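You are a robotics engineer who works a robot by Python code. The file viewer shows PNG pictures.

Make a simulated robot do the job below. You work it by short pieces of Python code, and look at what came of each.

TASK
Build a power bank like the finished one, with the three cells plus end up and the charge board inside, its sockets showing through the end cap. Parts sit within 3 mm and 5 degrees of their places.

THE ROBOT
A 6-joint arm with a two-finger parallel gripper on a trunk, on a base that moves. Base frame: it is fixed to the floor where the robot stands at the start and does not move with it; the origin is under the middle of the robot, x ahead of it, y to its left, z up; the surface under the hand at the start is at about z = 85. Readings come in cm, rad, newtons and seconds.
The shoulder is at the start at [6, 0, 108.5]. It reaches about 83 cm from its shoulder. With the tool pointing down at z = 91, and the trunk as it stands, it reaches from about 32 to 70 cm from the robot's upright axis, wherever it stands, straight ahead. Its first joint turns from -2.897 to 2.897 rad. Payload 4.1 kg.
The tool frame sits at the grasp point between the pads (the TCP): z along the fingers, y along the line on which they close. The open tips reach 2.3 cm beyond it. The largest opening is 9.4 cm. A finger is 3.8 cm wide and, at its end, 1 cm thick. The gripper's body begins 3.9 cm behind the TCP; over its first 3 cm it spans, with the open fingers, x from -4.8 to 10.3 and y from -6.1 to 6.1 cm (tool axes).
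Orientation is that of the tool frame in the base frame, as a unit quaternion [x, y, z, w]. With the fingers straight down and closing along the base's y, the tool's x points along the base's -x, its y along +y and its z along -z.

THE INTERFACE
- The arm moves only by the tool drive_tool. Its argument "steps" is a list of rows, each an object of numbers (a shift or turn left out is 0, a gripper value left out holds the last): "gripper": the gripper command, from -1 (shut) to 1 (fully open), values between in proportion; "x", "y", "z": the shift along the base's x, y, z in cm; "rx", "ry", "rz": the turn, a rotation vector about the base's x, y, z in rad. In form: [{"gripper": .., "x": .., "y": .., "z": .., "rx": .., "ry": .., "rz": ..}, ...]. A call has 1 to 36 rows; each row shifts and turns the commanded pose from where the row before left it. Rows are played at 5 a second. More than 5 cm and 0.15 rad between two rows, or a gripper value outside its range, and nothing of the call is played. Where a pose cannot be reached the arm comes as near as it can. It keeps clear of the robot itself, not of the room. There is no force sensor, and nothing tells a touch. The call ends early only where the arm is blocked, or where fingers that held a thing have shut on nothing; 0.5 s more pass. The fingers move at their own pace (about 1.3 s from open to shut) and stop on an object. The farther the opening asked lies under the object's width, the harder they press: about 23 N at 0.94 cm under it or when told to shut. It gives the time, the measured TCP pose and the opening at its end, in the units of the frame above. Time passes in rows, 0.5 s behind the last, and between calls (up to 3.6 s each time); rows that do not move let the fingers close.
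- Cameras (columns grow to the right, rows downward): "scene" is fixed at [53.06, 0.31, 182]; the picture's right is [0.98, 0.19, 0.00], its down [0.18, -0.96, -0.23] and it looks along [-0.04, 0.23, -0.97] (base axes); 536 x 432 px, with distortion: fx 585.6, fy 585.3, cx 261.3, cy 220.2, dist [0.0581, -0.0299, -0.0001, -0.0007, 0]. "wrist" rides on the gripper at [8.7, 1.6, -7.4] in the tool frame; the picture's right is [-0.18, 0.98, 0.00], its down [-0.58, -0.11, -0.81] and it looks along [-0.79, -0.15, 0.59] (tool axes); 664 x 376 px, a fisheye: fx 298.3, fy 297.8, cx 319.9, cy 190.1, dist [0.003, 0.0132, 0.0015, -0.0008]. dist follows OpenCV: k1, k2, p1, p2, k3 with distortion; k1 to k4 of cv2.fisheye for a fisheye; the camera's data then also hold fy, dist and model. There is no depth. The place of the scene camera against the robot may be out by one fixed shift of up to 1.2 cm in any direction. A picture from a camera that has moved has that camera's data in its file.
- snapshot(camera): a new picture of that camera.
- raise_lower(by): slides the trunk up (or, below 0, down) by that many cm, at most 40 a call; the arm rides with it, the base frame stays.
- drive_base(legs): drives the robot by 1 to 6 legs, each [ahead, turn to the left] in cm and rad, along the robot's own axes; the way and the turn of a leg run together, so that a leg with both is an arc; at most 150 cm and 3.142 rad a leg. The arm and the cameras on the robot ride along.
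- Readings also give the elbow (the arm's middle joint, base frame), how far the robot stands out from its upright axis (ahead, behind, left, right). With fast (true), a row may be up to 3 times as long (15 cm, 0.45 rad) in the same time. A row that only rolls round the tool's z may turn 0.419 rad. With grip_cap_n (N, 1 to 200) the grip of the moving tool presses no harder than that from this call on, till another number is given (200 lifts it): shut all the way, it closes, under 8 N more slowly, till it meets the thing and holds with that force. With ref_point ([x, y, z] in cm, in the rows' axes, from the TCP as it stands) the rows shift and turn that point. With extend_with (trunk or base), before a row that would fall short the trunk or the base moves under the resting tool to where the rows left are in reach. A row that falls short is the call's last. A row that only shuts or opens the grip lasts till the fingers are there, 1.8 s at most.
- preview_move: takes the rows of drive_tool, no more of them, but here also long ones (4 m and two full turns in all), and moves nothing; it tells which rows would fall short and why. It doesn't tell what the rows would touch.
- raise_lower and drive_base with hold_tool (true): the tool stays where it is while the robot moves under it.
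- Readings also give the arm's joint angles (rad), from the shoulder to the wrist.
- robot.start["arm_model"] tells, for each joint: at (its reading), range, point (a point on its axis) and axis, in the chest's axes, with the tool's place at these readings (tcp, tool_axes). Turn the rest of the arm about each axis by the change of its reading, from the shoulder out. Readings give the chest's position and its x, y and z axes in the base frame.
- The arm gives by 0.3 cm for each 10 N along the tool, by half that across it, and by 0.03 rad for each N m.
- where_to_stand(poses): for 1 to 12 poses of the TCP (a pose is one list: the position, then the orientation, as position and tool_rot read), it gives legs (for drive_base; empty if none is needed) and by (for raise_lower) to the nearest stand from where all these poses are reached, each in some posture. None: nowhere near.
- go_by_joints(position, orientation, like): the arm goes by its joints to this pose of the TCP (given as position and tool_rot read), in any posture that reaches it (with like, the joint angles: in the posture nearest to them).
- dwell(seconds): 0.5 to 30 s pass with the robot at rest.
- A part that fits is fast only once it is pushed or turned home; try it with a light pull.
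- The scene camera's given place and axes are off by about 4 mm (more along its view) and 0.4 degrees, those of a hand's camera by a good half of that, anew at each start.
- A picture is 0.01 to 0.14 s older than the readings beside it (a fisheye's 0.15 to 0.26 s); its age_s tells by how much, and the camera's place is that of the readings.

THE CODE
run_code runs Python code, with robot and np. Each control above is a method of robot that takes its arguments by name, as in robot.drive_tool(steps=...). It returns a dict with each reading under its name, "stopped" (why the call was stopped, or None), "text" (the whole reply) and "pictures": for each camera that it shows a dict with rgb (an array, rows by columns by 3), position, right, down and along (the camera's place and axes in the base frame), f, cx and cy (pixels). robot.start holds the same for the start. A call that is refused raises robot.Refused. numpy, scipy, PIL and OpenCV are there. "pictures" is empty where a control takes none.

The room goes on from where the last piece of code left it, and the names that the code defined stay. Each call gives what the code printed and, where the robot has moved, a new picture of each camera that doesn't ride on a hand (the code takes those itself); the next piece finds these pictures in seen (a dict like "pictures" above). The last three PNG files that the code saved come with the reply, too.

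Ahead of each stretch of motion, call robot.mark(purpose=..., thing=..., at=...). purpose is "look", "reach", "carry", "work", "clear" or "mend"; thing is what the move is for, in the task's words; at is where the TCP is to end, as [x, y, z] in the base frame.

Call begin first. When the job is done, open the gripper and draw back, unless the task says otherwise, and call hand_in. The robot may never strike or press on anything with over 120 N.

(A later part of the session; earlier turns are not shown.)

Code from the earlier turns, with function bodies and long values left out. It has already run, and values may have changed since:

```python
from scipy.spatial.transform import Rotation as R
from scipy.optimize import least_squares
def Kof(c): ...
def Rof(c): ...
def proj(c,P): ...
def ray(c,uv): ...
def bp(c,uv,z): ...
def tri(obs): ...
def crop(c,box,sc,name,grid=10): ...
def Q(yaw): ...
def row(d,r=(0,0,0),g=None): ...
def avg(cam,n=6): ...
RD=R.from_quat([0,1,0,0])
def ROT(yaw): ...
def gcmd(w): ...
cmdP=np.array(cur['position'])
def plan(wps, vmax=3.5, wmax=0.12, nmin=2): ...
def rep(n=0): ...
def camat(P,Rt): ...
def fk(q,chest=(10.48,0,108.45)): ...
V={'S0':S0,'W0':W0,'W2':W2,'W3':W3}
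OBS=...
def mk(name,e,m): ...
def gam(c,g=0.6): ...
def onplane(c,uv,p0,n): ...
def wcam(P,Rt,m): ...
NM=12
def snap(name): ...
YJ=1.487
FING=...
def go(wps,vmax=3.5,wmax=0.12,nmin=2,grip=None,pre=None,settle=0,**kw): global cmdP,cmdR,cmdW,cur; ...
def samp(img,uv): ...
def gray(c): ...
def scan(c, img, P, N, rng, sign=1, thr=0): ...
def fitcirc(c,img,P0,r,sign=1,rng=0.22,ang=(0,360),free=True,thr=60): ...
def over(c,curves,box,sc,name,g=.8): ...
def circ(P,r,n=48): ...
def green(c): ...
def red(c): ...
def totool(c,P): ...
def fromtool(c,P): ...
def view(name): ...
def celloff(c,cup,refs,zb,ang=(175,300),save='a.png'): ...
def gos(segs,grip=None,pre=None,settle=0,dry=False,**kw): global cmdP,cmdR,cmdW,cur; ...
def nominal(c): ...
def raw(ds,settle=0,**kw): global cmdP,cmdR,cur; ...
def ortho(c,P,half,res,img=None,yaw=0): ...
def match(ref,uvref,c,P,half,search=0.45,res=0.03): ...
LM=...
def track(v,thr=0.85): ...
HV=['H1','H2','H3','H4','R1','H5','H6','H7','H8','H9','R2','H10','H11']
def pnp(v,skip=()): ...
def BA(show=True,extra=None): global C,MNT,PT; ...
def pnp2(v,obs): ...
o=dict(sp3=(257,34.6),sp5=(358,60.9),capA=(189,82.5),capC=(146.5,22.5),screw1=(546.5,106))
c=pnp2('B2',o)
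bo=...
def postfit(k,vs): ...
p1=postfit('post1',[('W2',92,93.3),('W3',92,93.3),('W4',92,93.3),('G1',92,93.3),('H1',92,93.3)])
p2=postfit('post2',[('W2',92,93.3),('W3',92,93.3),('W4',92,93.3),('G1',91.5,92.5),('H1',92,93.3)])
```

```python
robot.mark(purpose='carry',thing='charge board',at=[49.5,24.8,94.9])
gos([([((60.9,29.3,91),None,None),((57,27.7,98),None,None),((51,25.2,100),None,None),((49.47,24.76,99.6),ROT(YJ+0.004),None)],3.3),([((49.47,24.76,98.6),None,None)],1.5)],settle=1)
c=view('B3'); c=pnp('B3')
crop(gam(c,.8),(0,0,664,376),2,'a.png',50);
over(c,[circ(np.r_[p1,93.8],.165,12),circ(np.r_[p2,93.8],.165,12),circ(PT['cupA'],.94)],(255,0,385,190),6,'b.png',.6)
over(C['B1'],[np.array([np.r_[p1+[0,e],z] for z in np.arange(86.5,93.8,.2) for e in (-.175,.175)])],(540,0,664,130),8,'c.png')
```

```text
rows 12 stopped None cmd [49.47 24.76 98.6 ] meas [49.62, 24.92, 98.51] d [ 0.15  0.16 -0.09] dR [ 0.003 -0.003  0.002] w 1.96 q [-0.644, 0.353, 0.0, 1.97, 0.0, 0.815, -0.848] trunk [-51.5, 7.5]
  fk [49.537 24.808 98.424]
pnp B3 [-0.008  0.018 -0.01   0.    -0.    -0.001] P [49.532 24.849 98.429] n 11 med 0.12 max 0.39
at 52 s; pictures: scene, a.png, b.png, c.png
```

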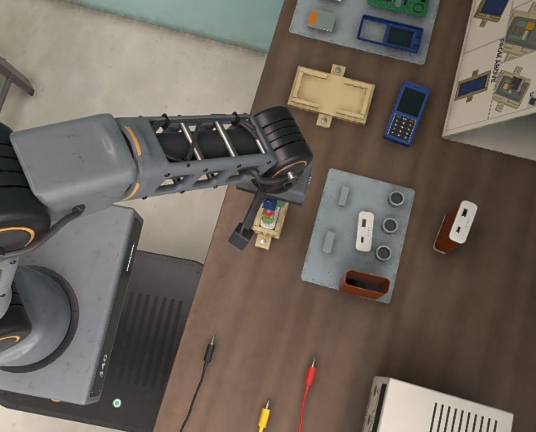

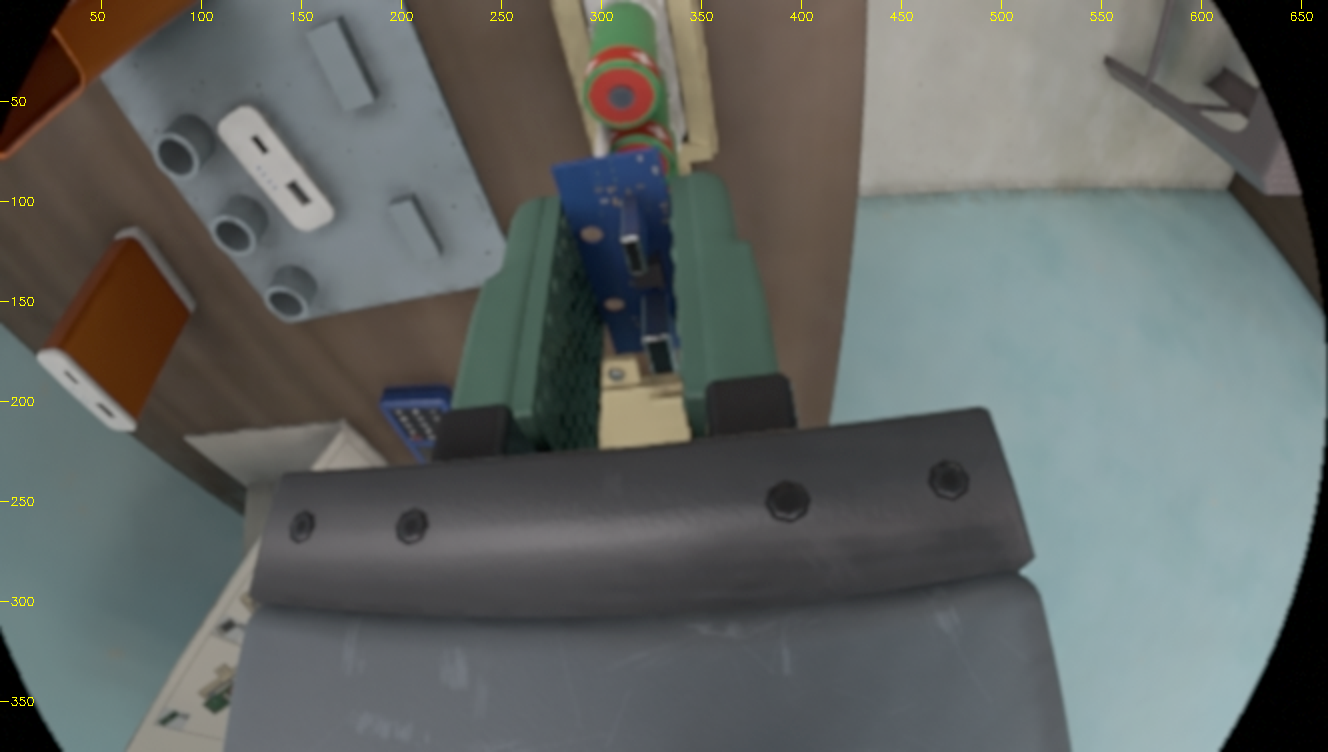

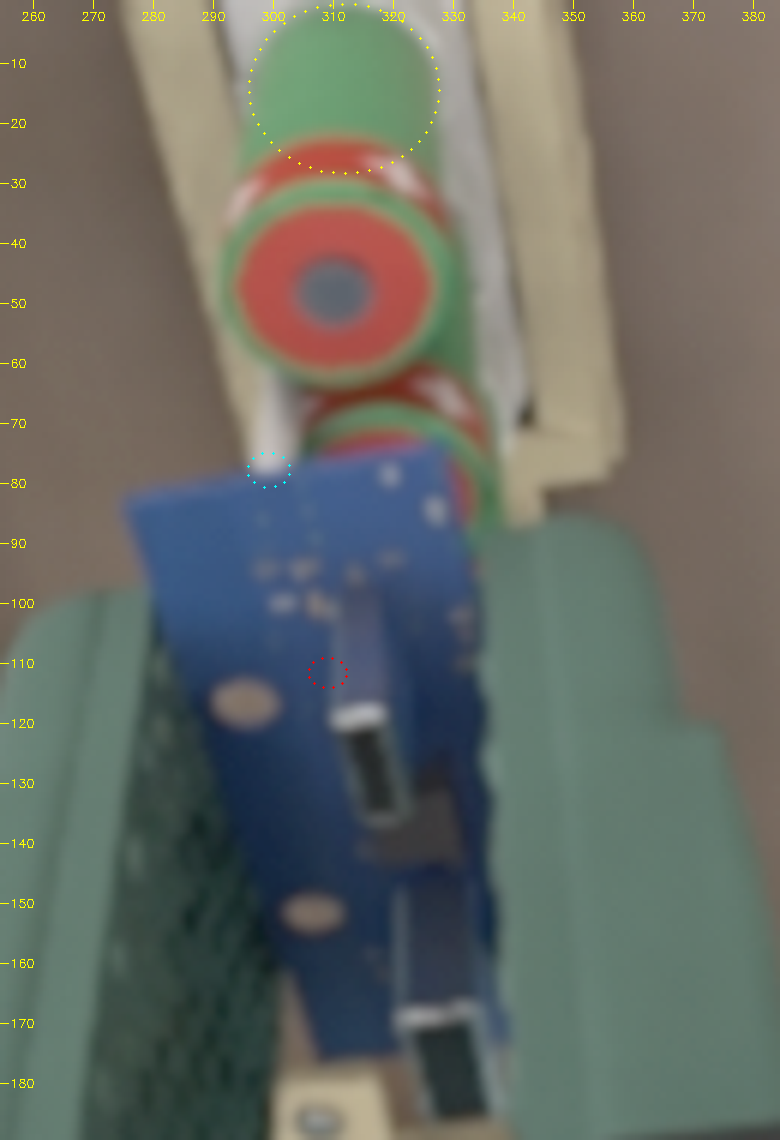

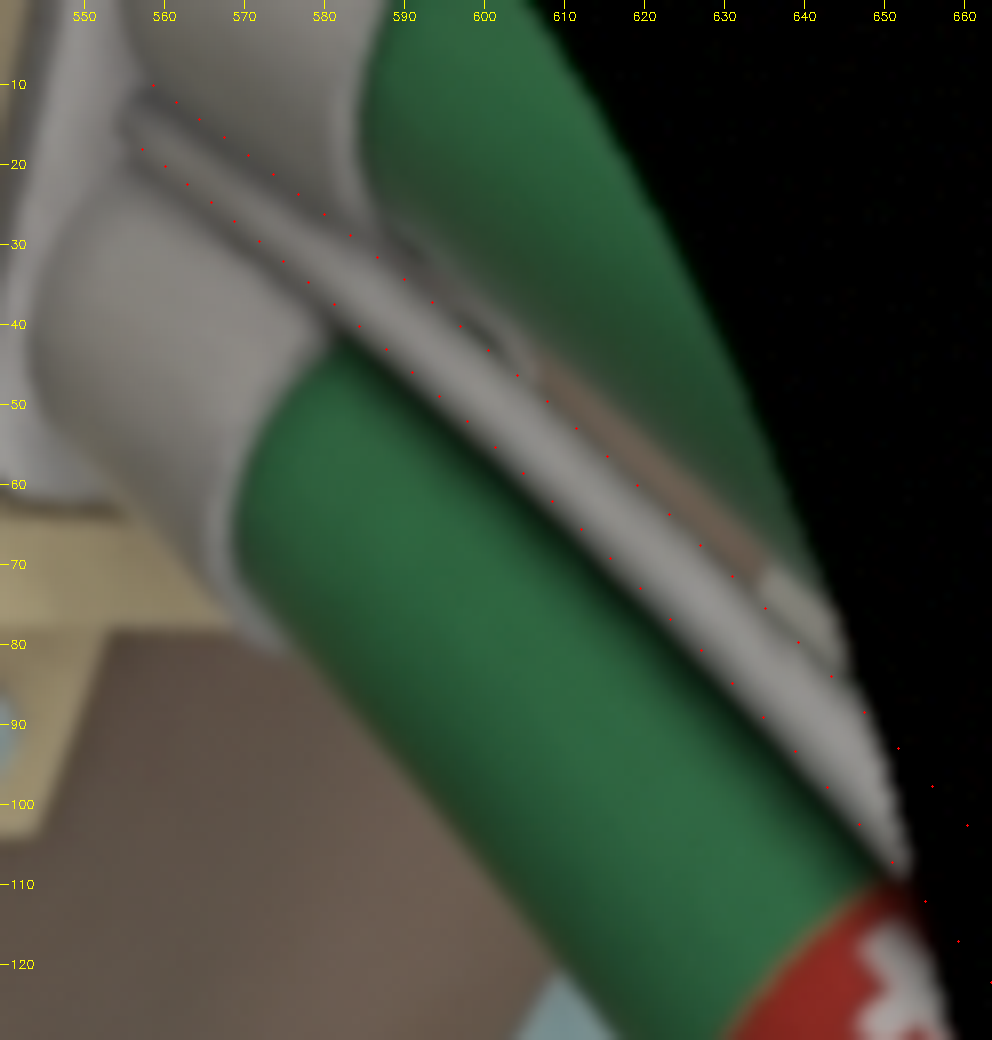

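```python
ct=wcam(np.zeros(3),R.identity(),MNT)
HT=np.array([onplane(ct,uv,(0,0,1.845),(0,0,1)) for uv in ((306.7,151.7),(295.5,116.7))]); print(HT)
PP=np.array([np.r_[p1+[0.005,0.012],93.85],np.r_[p2+[-0.005,0.012],93.85]])
e=fromtool(c,HT)-PP; print(e)
def redness(c):
    a=c['rgb'].astype(float); return a[...,0]-a[...,1]
for v in ('R3','B3'):
    print(v,fitcirc(C[v],redness(C[v]),np.r_[PT['cupA'][:2],92.8],0.76,-1))
m=e.mean(0)
go([(cmdP+[-m[0],-m[1],-2.3],None,None)],vmax=1,settle=1)
c=view('B4'); c=pnp('B4')
print(fromtool(c,HT)-PP)
print(fitcirc(c,redness(c),np.r_[PT['cupA'][:2],92.8],0.76,-1,ang=(170,370)))
over(c,[circ(np.r_[p1,93.8],.165,12),circ(np.r_[p2,93.8],.165,12),circ(PT['cupA'],.94)],(255,0,385,190),6,'b.png',.6)
```

```text
[[-0.986 -0.636  1.845]
 [ 1.096 -0.633  1.845]]
[[0.048 0.03  2.738]
 [0.039 0.06  2.733]]
R3 (array([49.267, 22.713, 92.8  ]), np.float64(0.7523685490072423), 60)
B3 (array([49.278, 22.708, 92.8  ]), np.float64(0.7522534145599997), 61)
rows 5 stopped None cmd [49.427 24.715 96.3  ] meas [49.59, 24.76, 96.11] d [ 0.163  0.045 -0.19 ] dR [ 0.003 -0.003  0.002] w 1.96 q [-0.642, 0.4, 0.0, 1.988, 0.0, 0.75, -0.85] trunk [-51.5, 7.5]
  fk [49.523 24.694 96.01 ]
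pnp B4 [ 0.062  0.017  0.047  0.001  0.001 -0.   ] P [49.566 24.778 96.072] n 11 med 0.09 max 0.30
[[ 0.08  -0.04   0.381]
 [ 0.071 -0.01   0.374]]
(array([49.281, 22.707, 92.8  ]), np.float64(0.7655809238534099), 60)
at 53 s; pictures: scene, b.png
```

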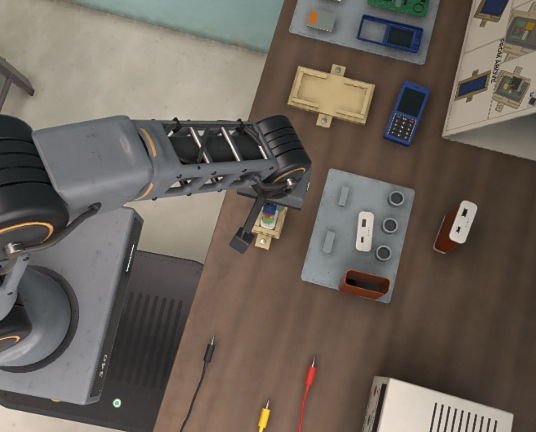

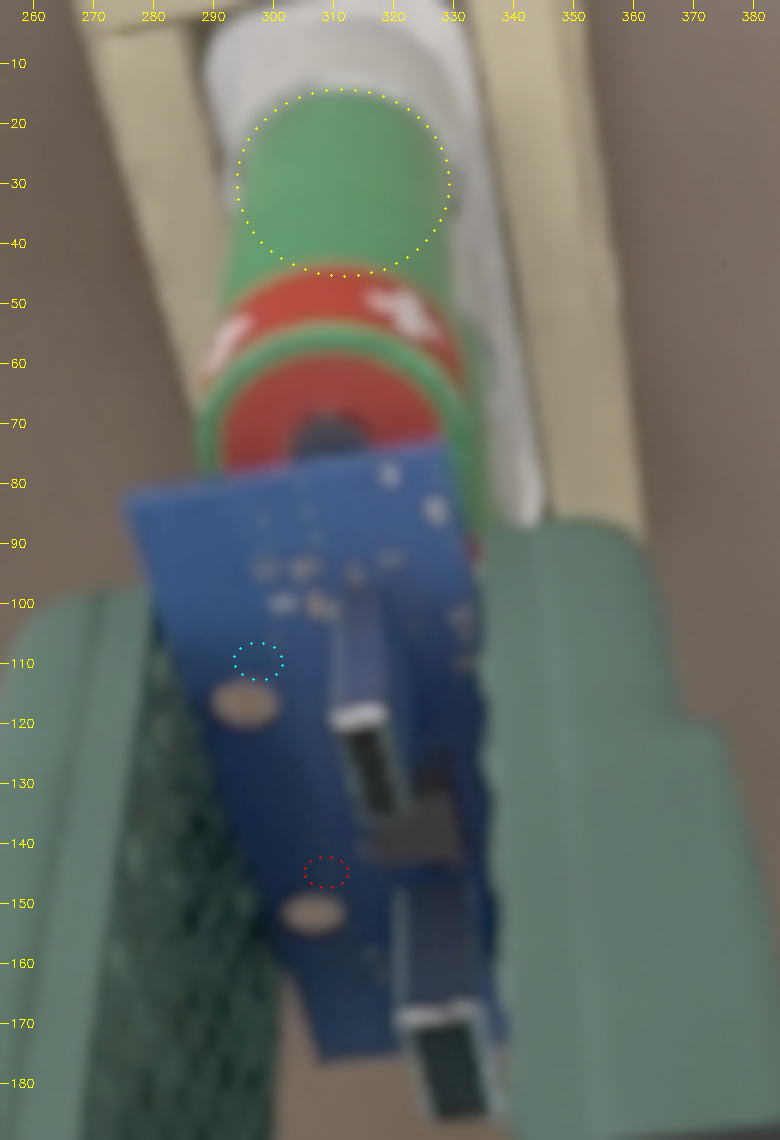

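```python
raw([(-0.09,0.025,-0.1),(0,0,-0.2)],settle=1)
c=view('B5'); c=pnp('B5')
print(fromtool(c,HT)-PP)
print(fitcirc(c,redness(c),np.r_[PT['cupA'][:2],92.8],0.76,-1,ang=(190,350)))
over(c,[circ(np.r_[p1,93.8],.165,12),circ(np.r_[p2,93.8],.165,12),circ(PT['cupA'],.94)],(265,55,345,180),9,'b.png',.6)
```

```text
rows 3 stopped None cmd [49.337 24.74  96.   ] meas [49.31, 24.87, 95.84] d [-0.027  0.13  -0.16 ] dR [ 0.001 -0.001  0.002] w 1.96 q [-0.644, 0.403, 0.0, 1.991, 0.0, 0.744, -0.848] trunk [-51.5, 7.5]
  fk [49.433 24.73  95.81 ]
pnp B5 [ 0.033  0.01  -0.012  0.     0.    -0.   ] P [49.428 24.798 95.793] n 11 med 0.11 max 0.19
[[-0.058 -0.022  0.102]
 [-0.067  0.009  0.096]]
(array([49.283, 22.725, 92.8  ]), np.float64(0.7647094060138582), 61)
at 54 s; pictures: scene, b.png
```

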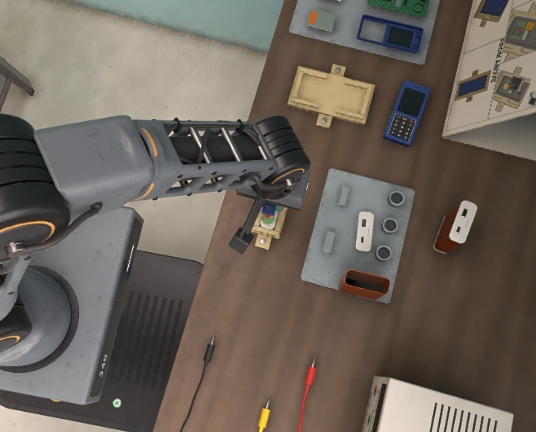

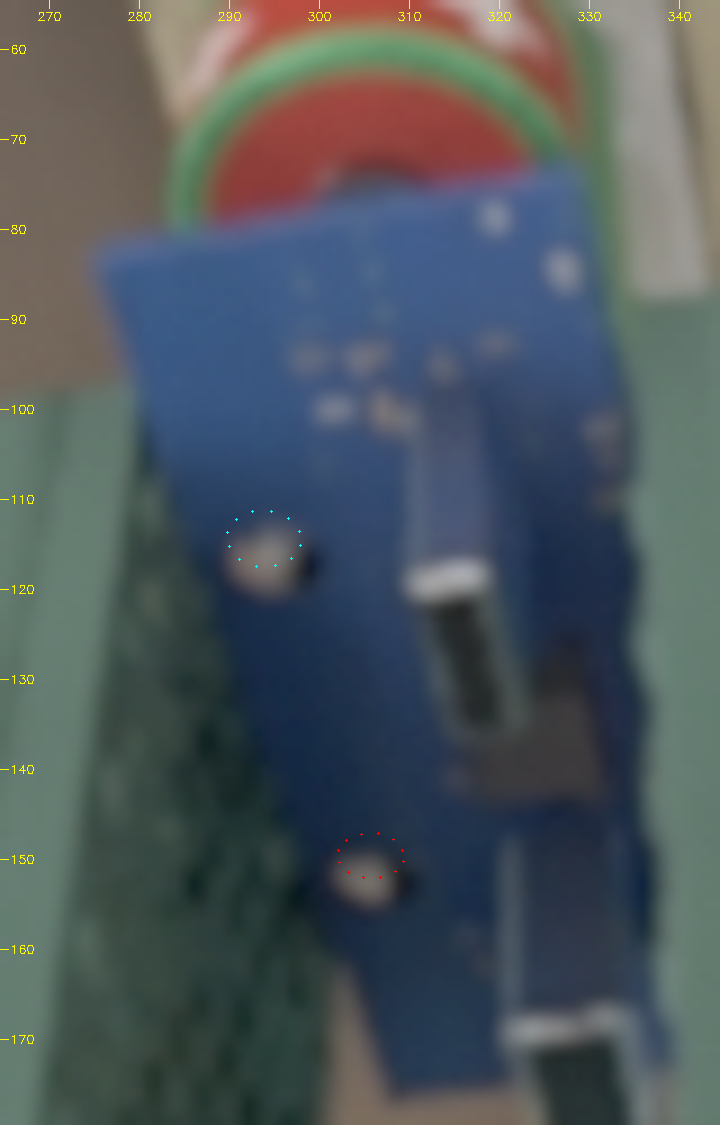

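```python
raw([(0.04,0.0,-0.1),(0,0,-0.2),(0,0,-0.2)])
c=view('B6'); c=pnp('B6')
print(fromtool(c,HT)-PP)
print(fitcirc(c,redness(c),np.r_[PT['cupA'][:2],92.8],0.76,-1,ang=(200,340)))
over(c,[circ(np.r_[p1,93.8],.165,12),circ(np.r_[p2,93.8],.165,12),circ(PT['cupA'],.94)],(265,55,345,180),9,'b.png',.6)
```

```text
rows 3 stopped None cmd [49.377 24.74  95.5  ] meas [49.4, 24.81, 95.46] d [ 0.023  0.07  -0.04 ] dR [ 0.003 -0.     0.002] w 1.96 q [-0.644, 0.41, 0.0, 1.995, 0.0, 0.731, -0.85] trunk [-51.5, 7.5]
  fk [49.417 24.718 95.42 ]
pnp B6 [ 0.002 -0.044 -0.061  0.001  0.001 -0.001] P [49.396 24.71  95.36 ] n 11 med 0.13 max 0.41
[[-0.092 -0.107 -0.331]
 [-0.099 -0.077 -0.338]]
(array([49.26, 22.71, 92.8 ]), np.float64(0.7915987456505107), 53)
at 55 s; pictures: scene, b.png
```

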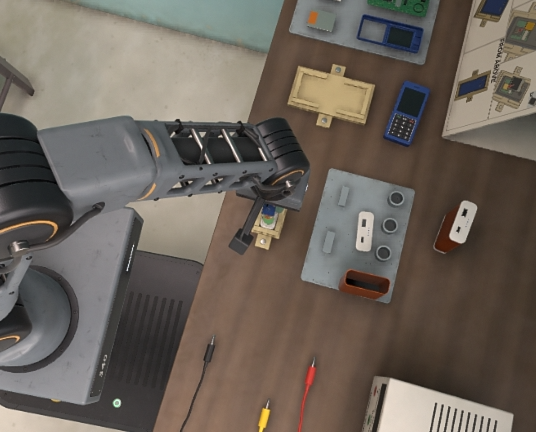

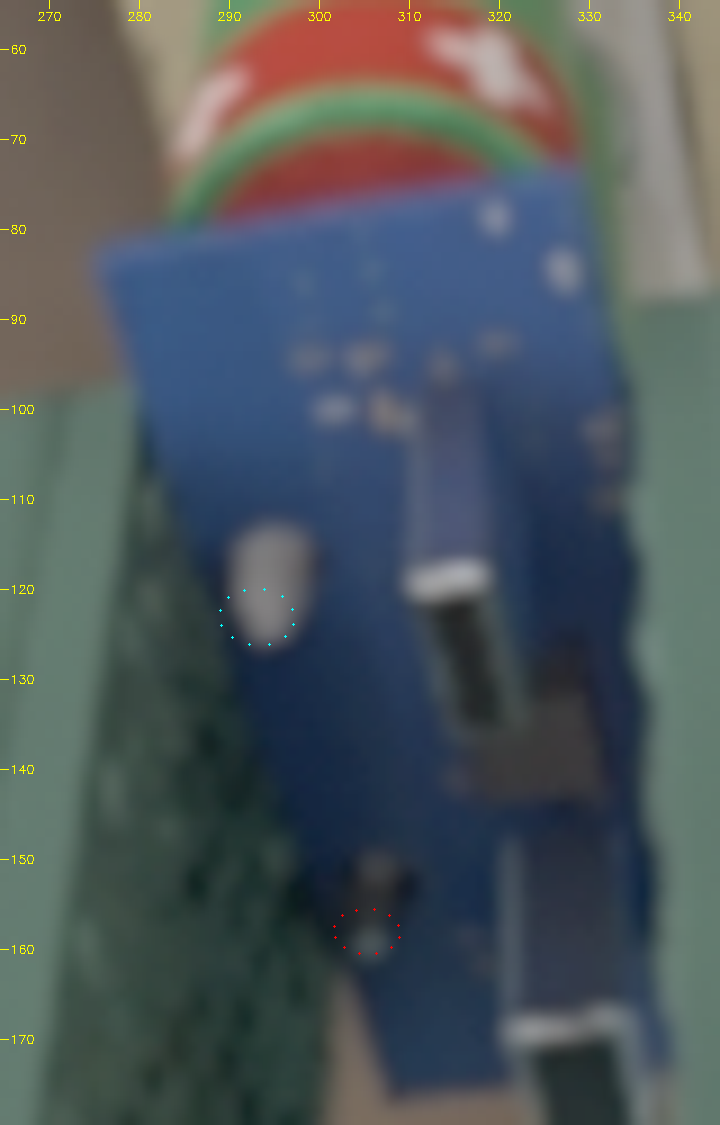

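```python
robot.mark(purpose='work',thing='charge board',at=[49.45,24.78,94.85])
raw([(0.06,0.05,-0.15),(0,0,-0.25),(0,0,-0.25),(0,0,-0.2)])
c=view('B7'); c=pnp('B7')
print(fromtool(c,HT))
over(c,[circ(np.r_[p1,93.8],.165,12),circ(np.r_[p2,93.8],.165,12),circ(PT['cupA'],.94)],(265,55,345,180),9,'b.png',.6)
```

```text
rows 4 stopped None cmd [49.437 24.79  94.65 ] meas [49.4, 24.77, 94.95] d [-0.037 -0.02   0.3  ] dR [ 0.001 -0.004  0.002] w 1.96 q [-0.646, 0.426, 0.0, 1.991, -0.002, 0.719, -0.845] trunk [-51.5, 7.5]
  fk [49.509 24.862 94.863]
pnp B7 [ 0.085 -0.025 -0.021  0.001  0.002 -0.002] P [49.538 24.865 94.878] n 11 med 0.12 max 0.32
[[50.256 25.802 93.038]
 [50.087 23.727 93.032]]
at 56 s; pictures: scene, b.png
```

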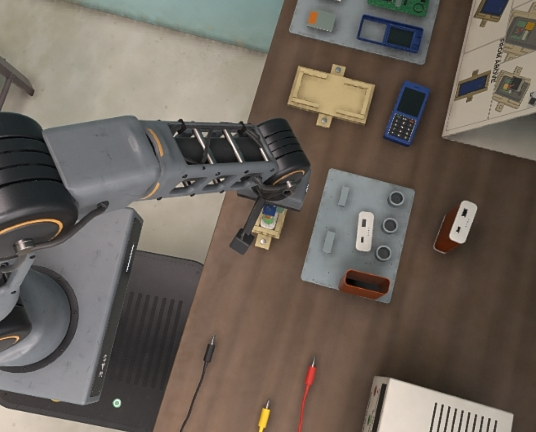

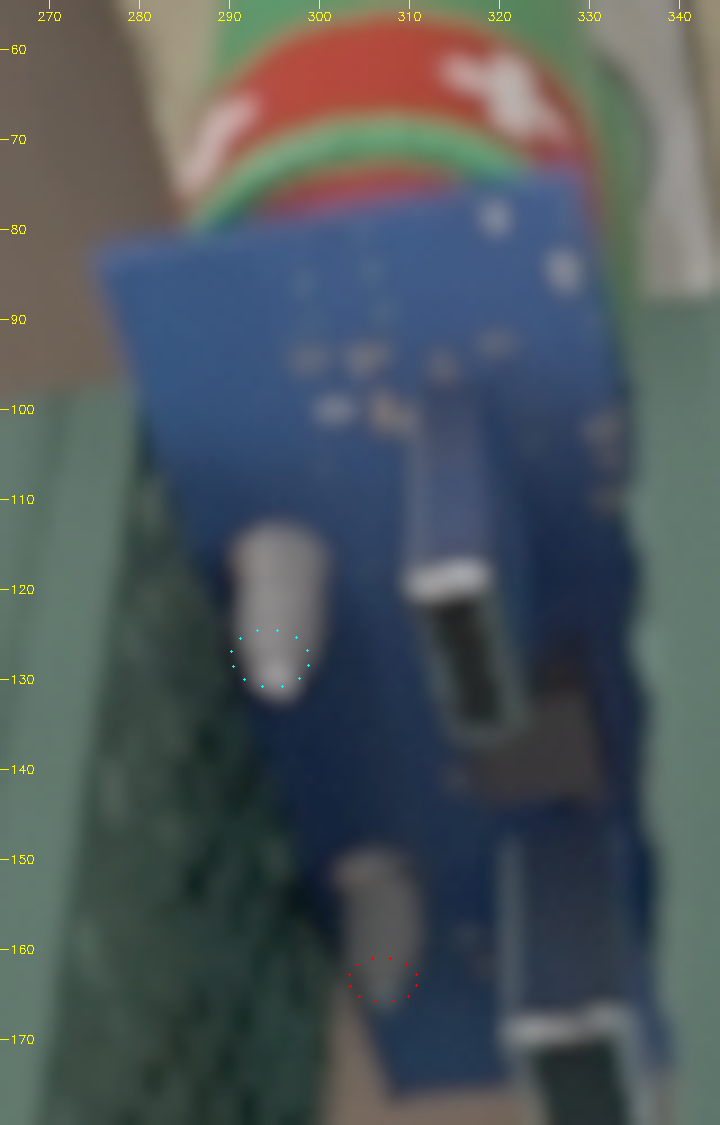

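```python
raw([(0,0,-0.2),(0,0,-0.2)],grip_cap_n=200)
c=view('B8'); c=pnp('B8')
print(fromtool(c,HT))
crop(gam(c,.6),(255,0,365,180),5,'a.png')
raw([(0,0,0.5),(0,0,0.45),(0,0,0.3)],settle=1)
c=view('B9'); c=pnp('B9')
print(fromtool(c,HT))
over(c,[circ(np.r_[p1,93.8],.165,12),circ(np.r_[p2,93.8],.165,12),circ(PT['cupA'],.94)],(255,0,365,180),5,'b.png',.6)
```

```text
rows 2 stopped None cmd [49.437 24.79  94.25 ] meas [49.43, 24.77, 94.95] d [-0.007 -0.02   0.7  ] dR [ 0.004 -0.004  0.002] w 1.96 q [-0.644, 0.428, 0.0, 1.988, -0.002, 0.721, -0.846] trunk [-51.5, 7.5]
  fk [49.606 24.831 94.855]
pnp B8 [-0.014 -0.026 -0.009  0.     0.    -0.001] P [49.512 24.847 94.886] n 11 med 0.12 max 0.39
[[50.232 25.784 93.046]
 [50.064 23.709 93.04 ]]
rows 4 stopped None cmd [49.437 24.79  95.5  ] meas [49.4, 24.83, 95.31] d [-0.037  0.04  -0.19 ] dR [ 0.001 -0.001  0.002] w 1.96 q [-0.646, 0.415, 0.0, 1.99, 0.0, 0.735, -0.848] trunk [-51.5, 7.5]
  fk [49.419 24.822 95.341]
pnp B9 [ 0.068 -0.009 -0.125  0.     0.    -0.001] P [49.472 24.849 95.191] n 11 med 0.16 max 0.45
[[50.186 25.784 93.348]
 [50.02  23.709 93.345]]
at 57 s; pictures: scene, a.png, b.png
```

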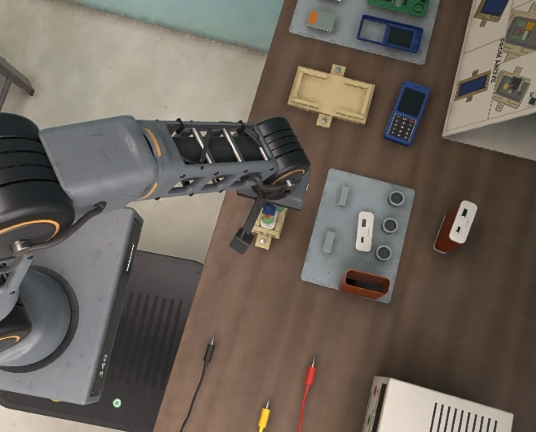

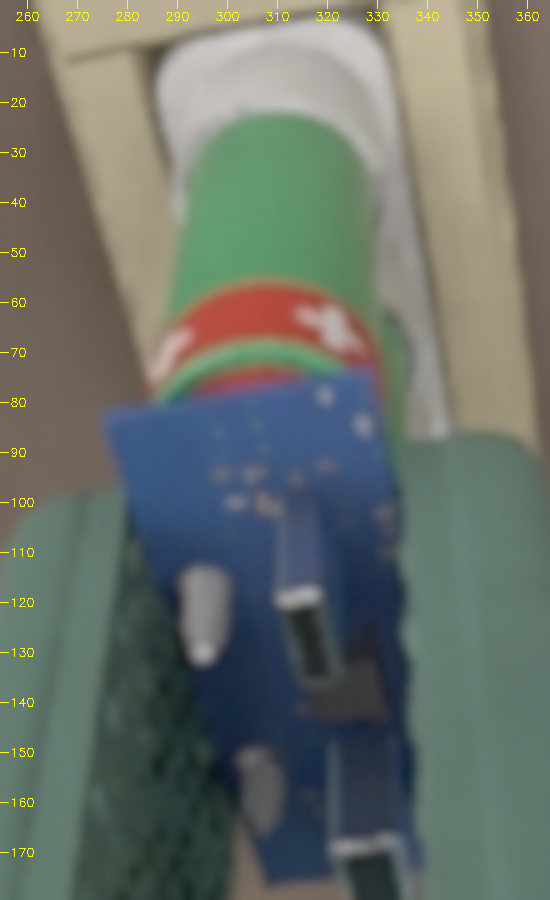

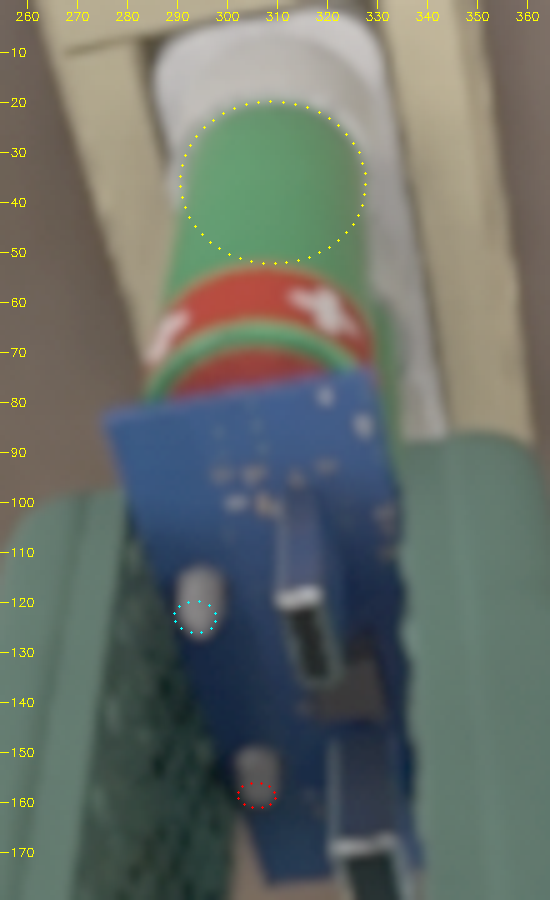

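```python
raw([(0,0,-0.35),(0,0,-0.3)])
robot.mark(purpose='clear',thing='charge board',at=[49.45,24.8,97.6])
go([(cmdP+[0,0,2.9],None,None)],vmax=2.5,pre=3.8)
c=view('R4'); c=pnp('R4')
crop(gam(c,.7),(255,0,385,180),6,'b.png')
def rrect(cx,cy,z,yaw,a,b,r,step=0.2):
    # long half-length a along direction yaw; returns points and outward normals
    P=[];N=[]
    for i,(sx,sy) in enumerate(((1,1),(-1,1),(-1,-1),(1,-1))):
        for t_ in np.linspace(0,np.pi/2,7)+i*np.pi/2:
            n=np.array([np.cos(t_),np.sin(t_)]); P.append(np.array([sx*(a-r),sy*(b-r)])+r*n); N.append(n)
    for s_ in (1,-1):
        for u in np.linspace(-1,1,24)[1:-1]: P.append([u*(a-r),s_*b]); N.append([0,s_])
        for u in np.linspace(-1,1,8)[1:-1]: P.append([s_*a,u*(b-r)]); N.append([s_,0])
    M=np.array([[np.cos(yaw),np.sin(yaw)],[-np.sin(yaw),np.cos(yaw)]]); P=np.array(P)@M+[cx,cy]; N=np.array(N)@M
    return np.c_[P,np.full(len(P),z)],np.c_[N,np.zeros(len(N))]
def sdf(X,cx,cy,yaw,a,b,r):
    M=np.array([[np.cos(yaw),np.sin(yaw)],[-np.sin(yaw),np.cos(yaw)]]); q=np.abs((X[:,:2]-[cx,cy])@M.T)-[a-r,b-r]
    return np.linalg.norm(np.maximum(q,0),axis=1)+np.minimum(q.max(1),0)-r
# rim centre-line points picked by eye
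RIM={'S0':[(350.5,268.8),(370,273),(385.5,276.8),(389,282),(387.5,289.5),(383,292.7),(365,288.5),(348.5,284.8),(344.7,280),(346,272.5)],
'W2':[(151.5,109.3),(162,113.8),(172,120),(174,125.5),(163,144.5),(154,161),(149,163.8),(139,159.7),(130.3,154.5),(129.4,149),(138,129.5),(146.5,112.5)],
'G1':[(264,87),(300,81),(350,73),(400,66.5),(245,78),(233,58),(220.5,24),(450,61.5),(492,57),(508.5,40),(513,10)]}
def rs(x):
    return np.concatenate([sdf(np.array([bp(C[v],u,x[2]) for u in RIM[v]]),x[0],x[1],*x[3:])*{'S0':.6,'W2':1,'G1':2}[v] for v in RIM])
so=least_squares(rs,[66,15,93.6,-0.05,3.4,1.2,.6]); SL=so.x; print(SL,np.abs(so.fun).max())
over(C['G1'],[rrect(*SL)[0]],(205,0,535,110),4,'a.png')
over(C['H11'],[rrect(*SL)[0],rrect(SL[0],SL[1],85.38,SL[3],SL[4]+.07,SL[5]+.07,SL[6]+.07)[0]],(0,0,130,150),6,'c.png')
```

```text
rows 2 stopped None cmd [49.437 24.79  94.85 ] meas [49.44, 24.79, 95.0] d [ 0.003 -0.     0.15 ] dR [ 0.001 -0.001  0.002] w 1.96 q [-0.646, 0.424, 0.0, 1.991, 0.0, 0.723, -0.846] trunk [-51.5, 7.5]
  fk [49.461 24.854 94.945]
rows 4 stopped None cmd [49.437 24.79  97.75 ] meas [49.42, 24.76, 97.76] d [-0.017 -0.03   0.01 ] dR [ 0.001 -0.001  0.002] w 3.79 q [-0.644, 0.365, 0.0, 1.981, 0.0, 0.792, -0.848] trunk [-51.5, 7.5]
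  fk [49.424 24.723 97.634]
pnp R4 [ 0.048  0.007 -0.227 -0.001  0.     0.   ] P [49.452 24.773 97.438] n 10 med 0.10 max 0.43
[65.796 14.592 93.159 -0.057  3.275  1.199  0.688] 0.09980537066015027
at 60 s; pictures: scene, b.png, a.png, c.png
```

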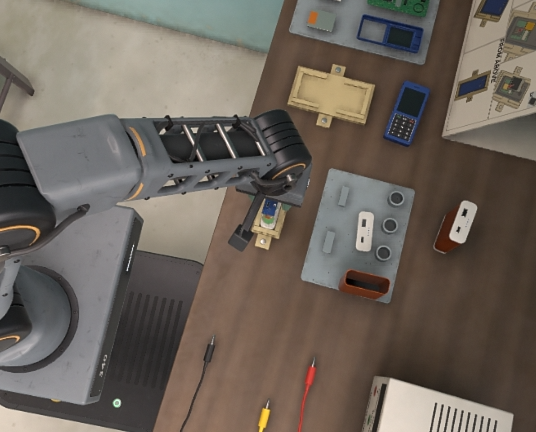

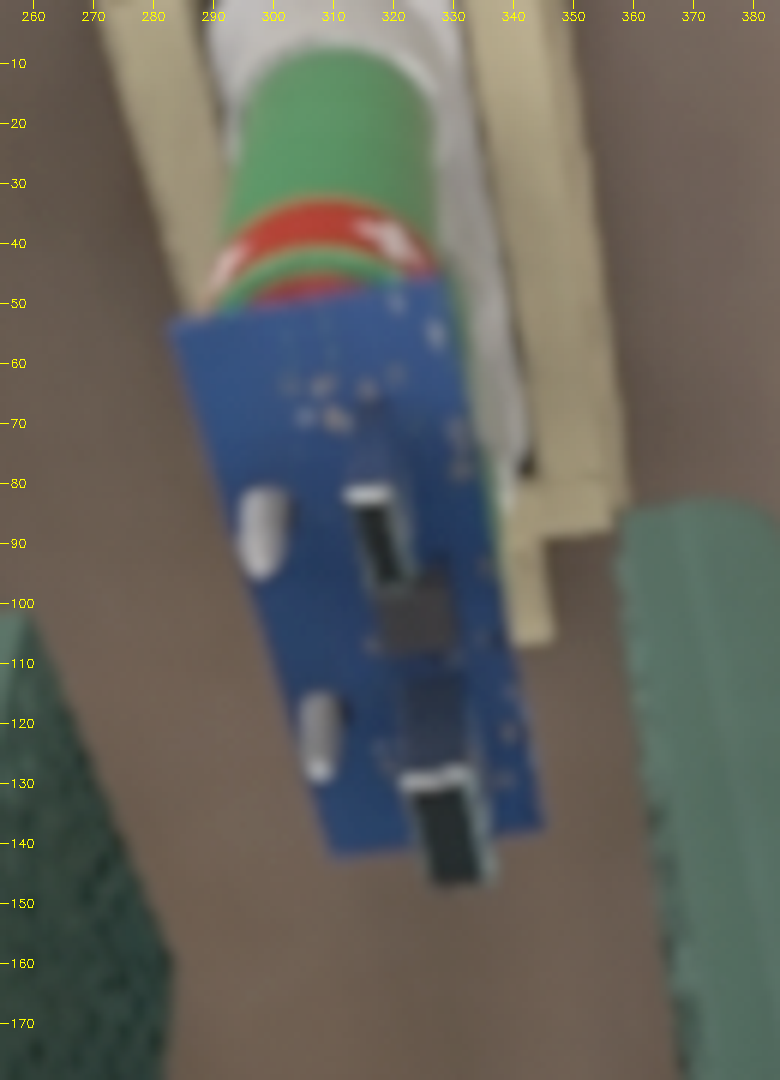

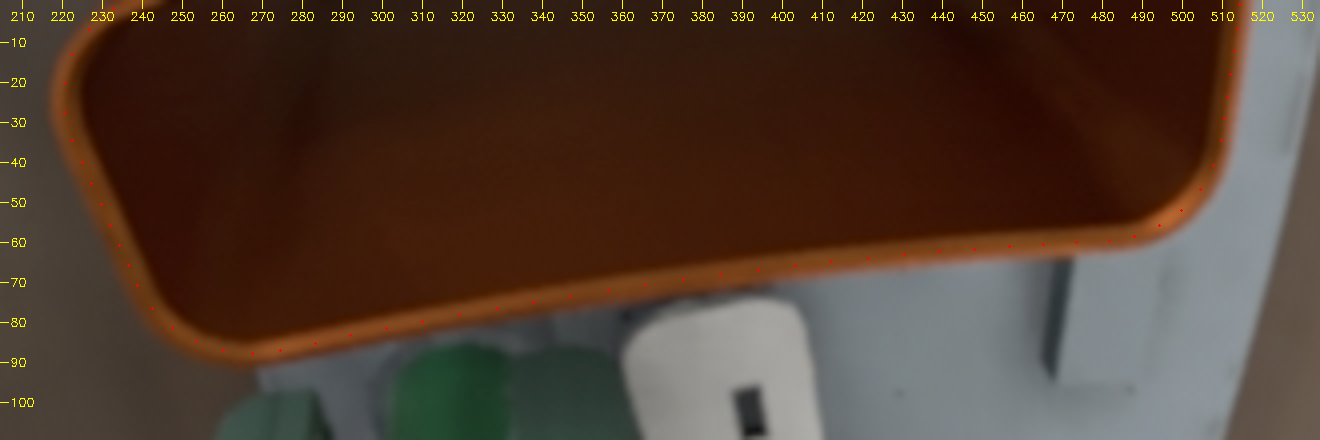

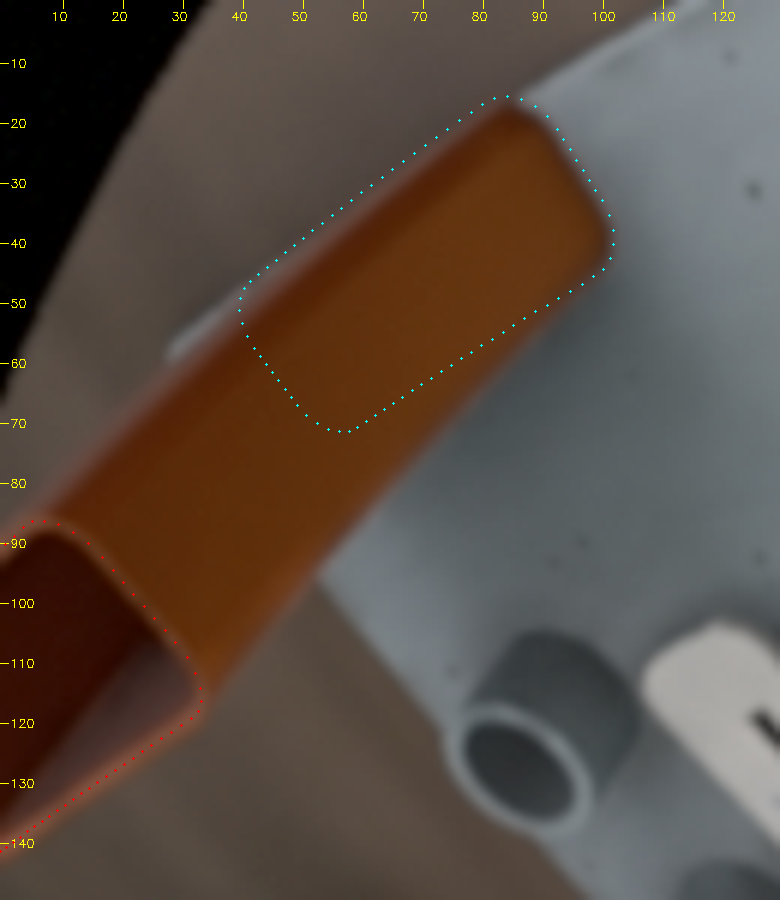

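```python
YS=np.pi+SL[3]
g=np.r_[SL[:2],0]+0.6*ROT(YS).apply([1,0,0])
wp=[((57,20.5,98.8),ROT(2.25),None),((g[0],g[1],96.6),ROT(YS),4.2)]
print(robot.preview_move(steps=plan(wp,3,0.135)[0])['text'])
robot.mark(purpose='reach',thing='sleeve',at=[float(g[0]),float(g[1]),90.7])
go(wp,vmax=3,wmax=0.135,settle=1)
c=view('L1')
crop(gam(c,.8),(0,0,664,376),2,'a.png',50);
over(c,[rrect(*SL)[0],rrect(SL[0],SL[1],85.38,SL[3],SL[4]+.07,SL[5]+.07,SL[6]+.07)[0]],(235,0,395,190),6,'b.png',.7)
```

```text
every row is in reach
rows 15 stopped None cmd [66.395 14.558 96.6  ] meas [66.4, 14.48, 96.41] d [ 0.005 -0.078 -0.19 ] dR [ 0.004 -0.     0.001] w 4.07 q [-0.281, 0.677, 0.0, 1.506, 0.005, 0.956, -2.806] trunk [-51.5, 7.5]
  fk [66.497 14.503 96.425]
at 63 s; pictures: scene, a.png, b.png
```

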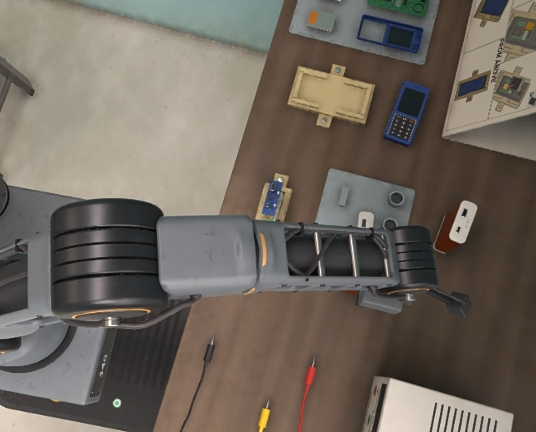

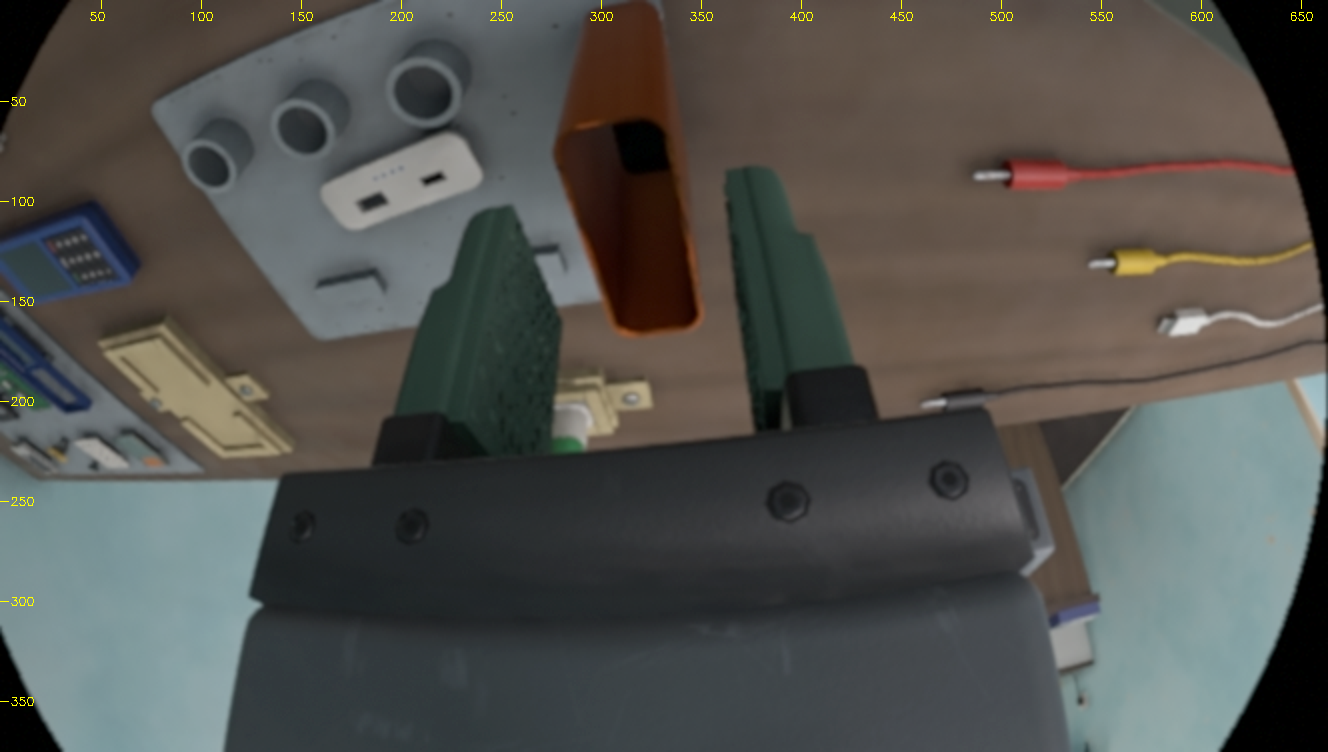

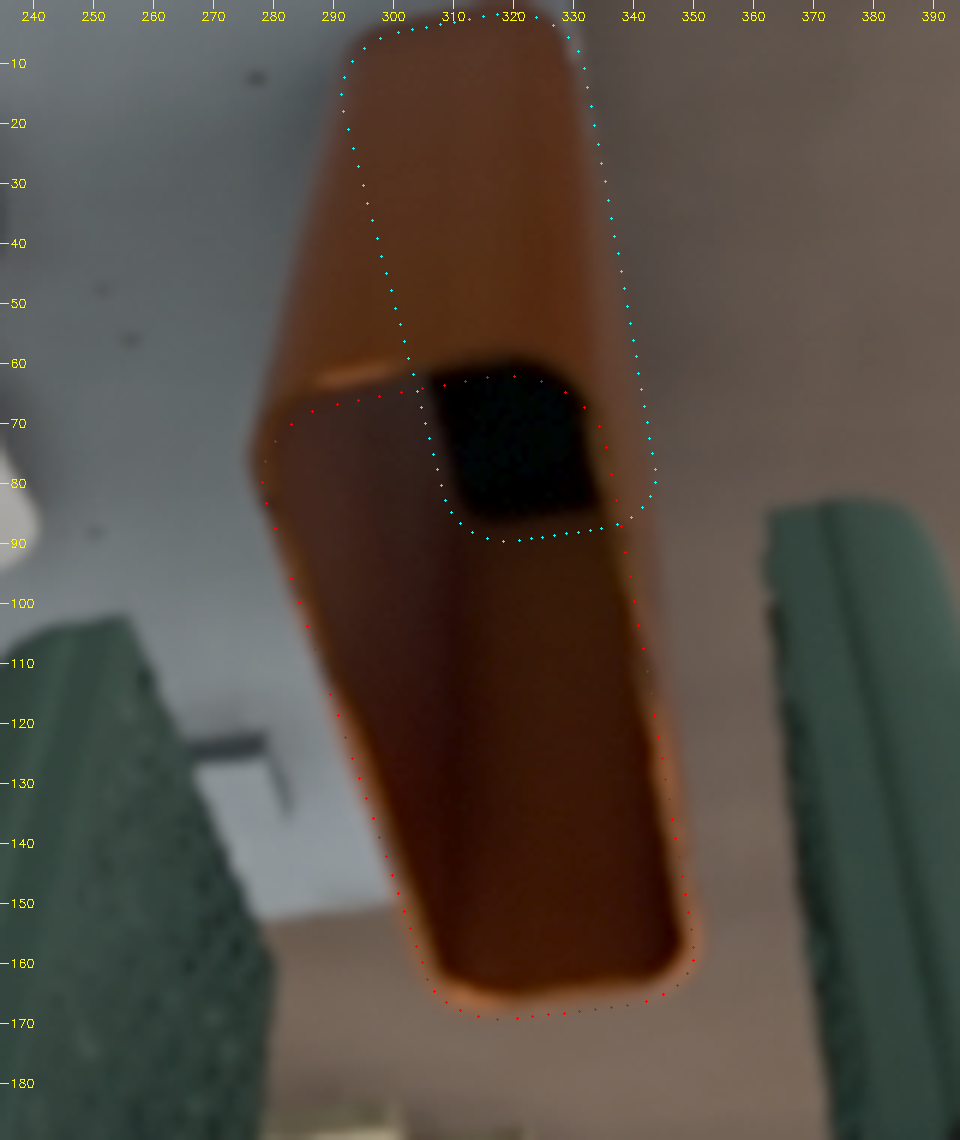

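```python
OBS['L1']={}; print(track('L1',0.8)); print(OBS['L1'])
for k in ('blk','jg1','jg2','screwP','screw2','finA','finC'): OBS['L1'].pop(k,None)
for k in ('h1','h2','h3'): OBS['L1'][k]=tuple(proj(c,fitcirc(c,gray(c),PT[k],0.95,rng=.3,thr=30)[0]))
OBS['L1'].setdefault('capA',(185.6,100.7)); OBS['L1'].setdefault('capC',(216.2,88.7)); OBS['L1']['screw2']=(315.2,198.2)
for v in ('H2','H3','H4','H6','H7','H8','H12','B5','B6','B7','B8','B9','R1'): OBS.pop(v)
BA()
RIM['L1']=[(293,62),(312,58),(326,58.5),(333.5,68),(338,95),(344.5,128),(350,156),(346,163.3),(330,166),(313,166.7),(306.5,162),(294,128),(282,92),(277.3,75),(281,66)]
so=least_squares(rs,SL,loss='soft_l1',f_scale=.03); SL=so.x; print(SL,np.abs(so.fun).max())
c=C['L1']; print(c['P'],totool(c,SL[:3]),(c['Rt']*RD.inv()).as_euler('zyx'))
```

```text
['capC', 'capA', 'sp1', 'h3', 'h2', 'h1', 'jg1', 'screwP']
{'capC': (np.float64(216.41344700990624), np.float64(89.13178172476583)), 'capA': (np.float64(185.85190865773873), np.float64(100.44635431808899)), 'sp1': (np.float64(190.5450849205807), np.float64(154.68194925956868)), 'h3': (np.float64(211.09114421789928), np.float64(46.58535023578352)), 'h2': (np.float64(150.88529031480215), np.float64(65.63277242609502)), 'h1': (np.float64(104.19123318832277), np.float64(83.3531293067301)), 'jg1': (np.float64(292.4631444794809), np.float64(199.35715571821396)), 'screwP': (np.float64(122.65850672137077), np.float64(194.5765204636042))}
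mount [-0.283  0.131  0.007 -0.002 -0.001  0.     0.001  0.343 -0.056 -0.042
  0.126 -0.003]
W2 [-0.068 -0.137 -0.007 -0.    -0.     0.   ] rms 0.25 bmm 0.55
W3 [-0.036 -0.009  0.017  0.001  0.001 -0.   ] rms 0.23 sp1 0.49
S0 [-0.692  0.202 -0.962 -0.001 -0.     0.   ] rms 0.17 hole2 0.47
W0 [-0.069  0.003  0.028  0.    -0.     0.001] rms 0.31 post2 0.45
W1 [ 0.075 -0.035 -0.031 -0.001 -0.    -0.002] rms 0.21 finC 0.24
W4 [ 0.012 -0.042  0.002  0.001  0.     0.   ] rms 0.23 sA 0.77
G1 [ 0.038  0.035  0.048  0.    -0.     0.   ] rms 0.34 sp3 0.81
H1 [ 0.003 -0.031 -0.051 -0.     0.001  0.001] rms 0.26 post1 0.51
H5 [ 0.02   0.038 -0.     0.    -0.    -0.   ] rms 0.18 bmm 0.48
H9 [-0.003  0.007  0.028  0.     0.    -0.001] rms 0.16 bpm 0.33
R2 [ 0.005  0.002  0.032  0.    -0.001 -0.   ] rms 0.20 finC 0.35
H10 [ 0.037 -0.037 -0.068 -0.     0.001 -0.001] rms 0.14 sp1 0.23
H11 [-0.024  0.038  0.173 -0.    -0.001  0.   ] rms 0.14 bmm 0.37
H13 [-0.048 -0.027  0.023 -0.     0.     0.   ] rms 0.19 bmm 0.54
R3 [ 0.005  0.012 -0.26  -0.     0.     0.   ] rms 0.20 bmm 0.54
B1 [-0.034 -0.04   0.02   0.    -0.001 -0.   ] rms 0.25 sp3 0.45
G2 [ 0.009  0.016 -0.009 -0.002 -0.     0.001] rms 0.38 bpm 1.06
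G3 [0.024 0.037 0.013 0.    0.001 0.   ] rms 0.29 screwP 0.86
B3 [-0.004  0.023  0.007  0.    -0.    -0.   ] rms 0.16 sp1 0.35
B4 [ 0.06   0.029  0.056  0.001  0.    -0.   ] rms 0.14 sp1 0.27
R4 [ 0.044  0.013 -0.208 -0.     0.     0.   ] rms 0.18 sp1 0.37
L1 [-0.043  0.054 -0.003  0.    -0.    -0.001] rms 0.33 sp1 0.81
blk [59.019 19.512 85.686] [0.059 0.046 0.104]
bmm [59.702 26.67  86.126] [0.028 0.044 0.076]
bmp [60.207 32.265 86.121] [0.033 0.057 0.085]
bpm [61.693 26.532 86.122] [0.029 0.045 0.075]
bpp [62.174 32.107 86.139] [0.032 0.052 0.08 ]
c1 [69.528 30.351 91.845] [0.04  0.056 0.08 ]
c2 [69.119 25.563 91.836] [0.037 0.051 0.078]
c3 [68.709 20.794 91.835] [0.037 0.054 0.084]
capA [64.964 25.384 86.068] [0.031 0.045 0.076]
capC [65.104 22.52  86.052] [0.03  0.044 0.075]
cupA [49.325 22.755 88.128] [0.028 0.042 0.074]
cupB [49.501 24.851 88.104] [0.028 0.044 0.075]
cupC [49.674 26.954 88.1  ] [0.028 0.045 0.076]
finA [78.763 27.765 93.805] [0.056 0.06  0.083]
finC [78.12  24.957 93.795] [0.052 0.057 0.081]
h1 [69.545 30.352 87.01 ] [0.041 0.053 0.08 ]
h2 [69.143 25.594 86.982] [0.035 0.048 0.077]
h3 [68.74  20.826 86.958] [0.034 0.046 0.075]
hole1 [61.641 30.362 86.15 ] [0.03  0.049 0.078]
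hole2 [61.474 28.276 86.162] [0.029 0.048 0.078]
jg1 [50.558 21.299 86.367] [0.048 0.087 0.187]
jg2 [47.897 21.505 86.385] [0.03  0.1   0.211]
post1 [50.223 25.8   93.758] [0.028 0.046 0.073]
post2 [50.06  23.69  93.796] [0.028 0.045 0.073]
sA [60.715 30.22  87.479] [0.03  0.05  0.078]
sC [60.479 27.539 87.456] [0.028 0.046 0.077]
screw1 [49.995 30.403 85.616] [0.033 0.048 0.079]
screw2 [49.056 19.306 85.417] [0.045 0.051 0.093]
screwP [55.543 42.319 85.64 ] [0.039 0.064 0.085]
sp1 [58.917 29.073 85.362] [0.028 0.045 0.076]
sp2 [58.644 32.059 85.362] [0.035 0.058 0.085]
sp3 [61.904 24.777 85.323] [0.028 0.044 0.075]
sp4 [60.64  16.219 85.264] [0.096 0.044 0.133]
sp5 [58.691 26.882 85.37 ] [0.028 0.044 0.076]
wA [60.088 26.771 86.189] [0.028 0.047 0.08 ]
wB [59.886 27.099 86.198] [0.028 0.046 0.078]
Traceback (most recent call last):
  File "code51", line 9, in <module>
    so=least_squares(rs,SL,loss='soft_l1',f_scale=.03); SL=so.x; print(SL,np.abs(so.fun).max())
  File "code49", line 26, in rs
    return np.concatenate([sdf(np.array([bp(C[v],u,x[2]) for u in RIM[v]]),x[0],x[1],*x[3:])*{'S0':.6,'W2':1,'G1':2}[v] for v in RIM])
                                                                                             ~~~~~~~~~~~~~~~~~~~~~~~^^^
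KeyError: 'L1'
at 63 s; pictures: none, as the robot has not moved
```

```python
def rs(x):
    return np.concatenate([sdf(np.array([bp(C[v],u,x[2]) for u in RIM[v]]),x[0],x[1],*x[3:])*{'S0':.6,'W2':1,'G1':2}.get(v,1.5) for v in RIM])
so=least_squares(rs,SL,loss='soft_l1',f_scale=.03); SL=so.x; print(SL,np.abs(so.fun).max())
c=C['L1']; print(c['P'],totool(c,SL[:3]),(c['Rt']*RD.inv()).as_euler('zyx'))
over(c,[rrect(*SL)[0],rrect(SL[0],SL[1],85.34,SL[3],SL[4]+.06,SL[5]+.06,SL[6]+.06)[0]],(235,0,395,190),6,'b.png',.7)
```

```text
[65.848 14.654 93.085 -0.053  3.308  1.189  0.669] 0.1400346638130061
[66.415 14.559 96.403] [-0.572 -0.047  3.318] [ 3.083 -0.001  0.004]
at 63 s; pictures: b.png
```

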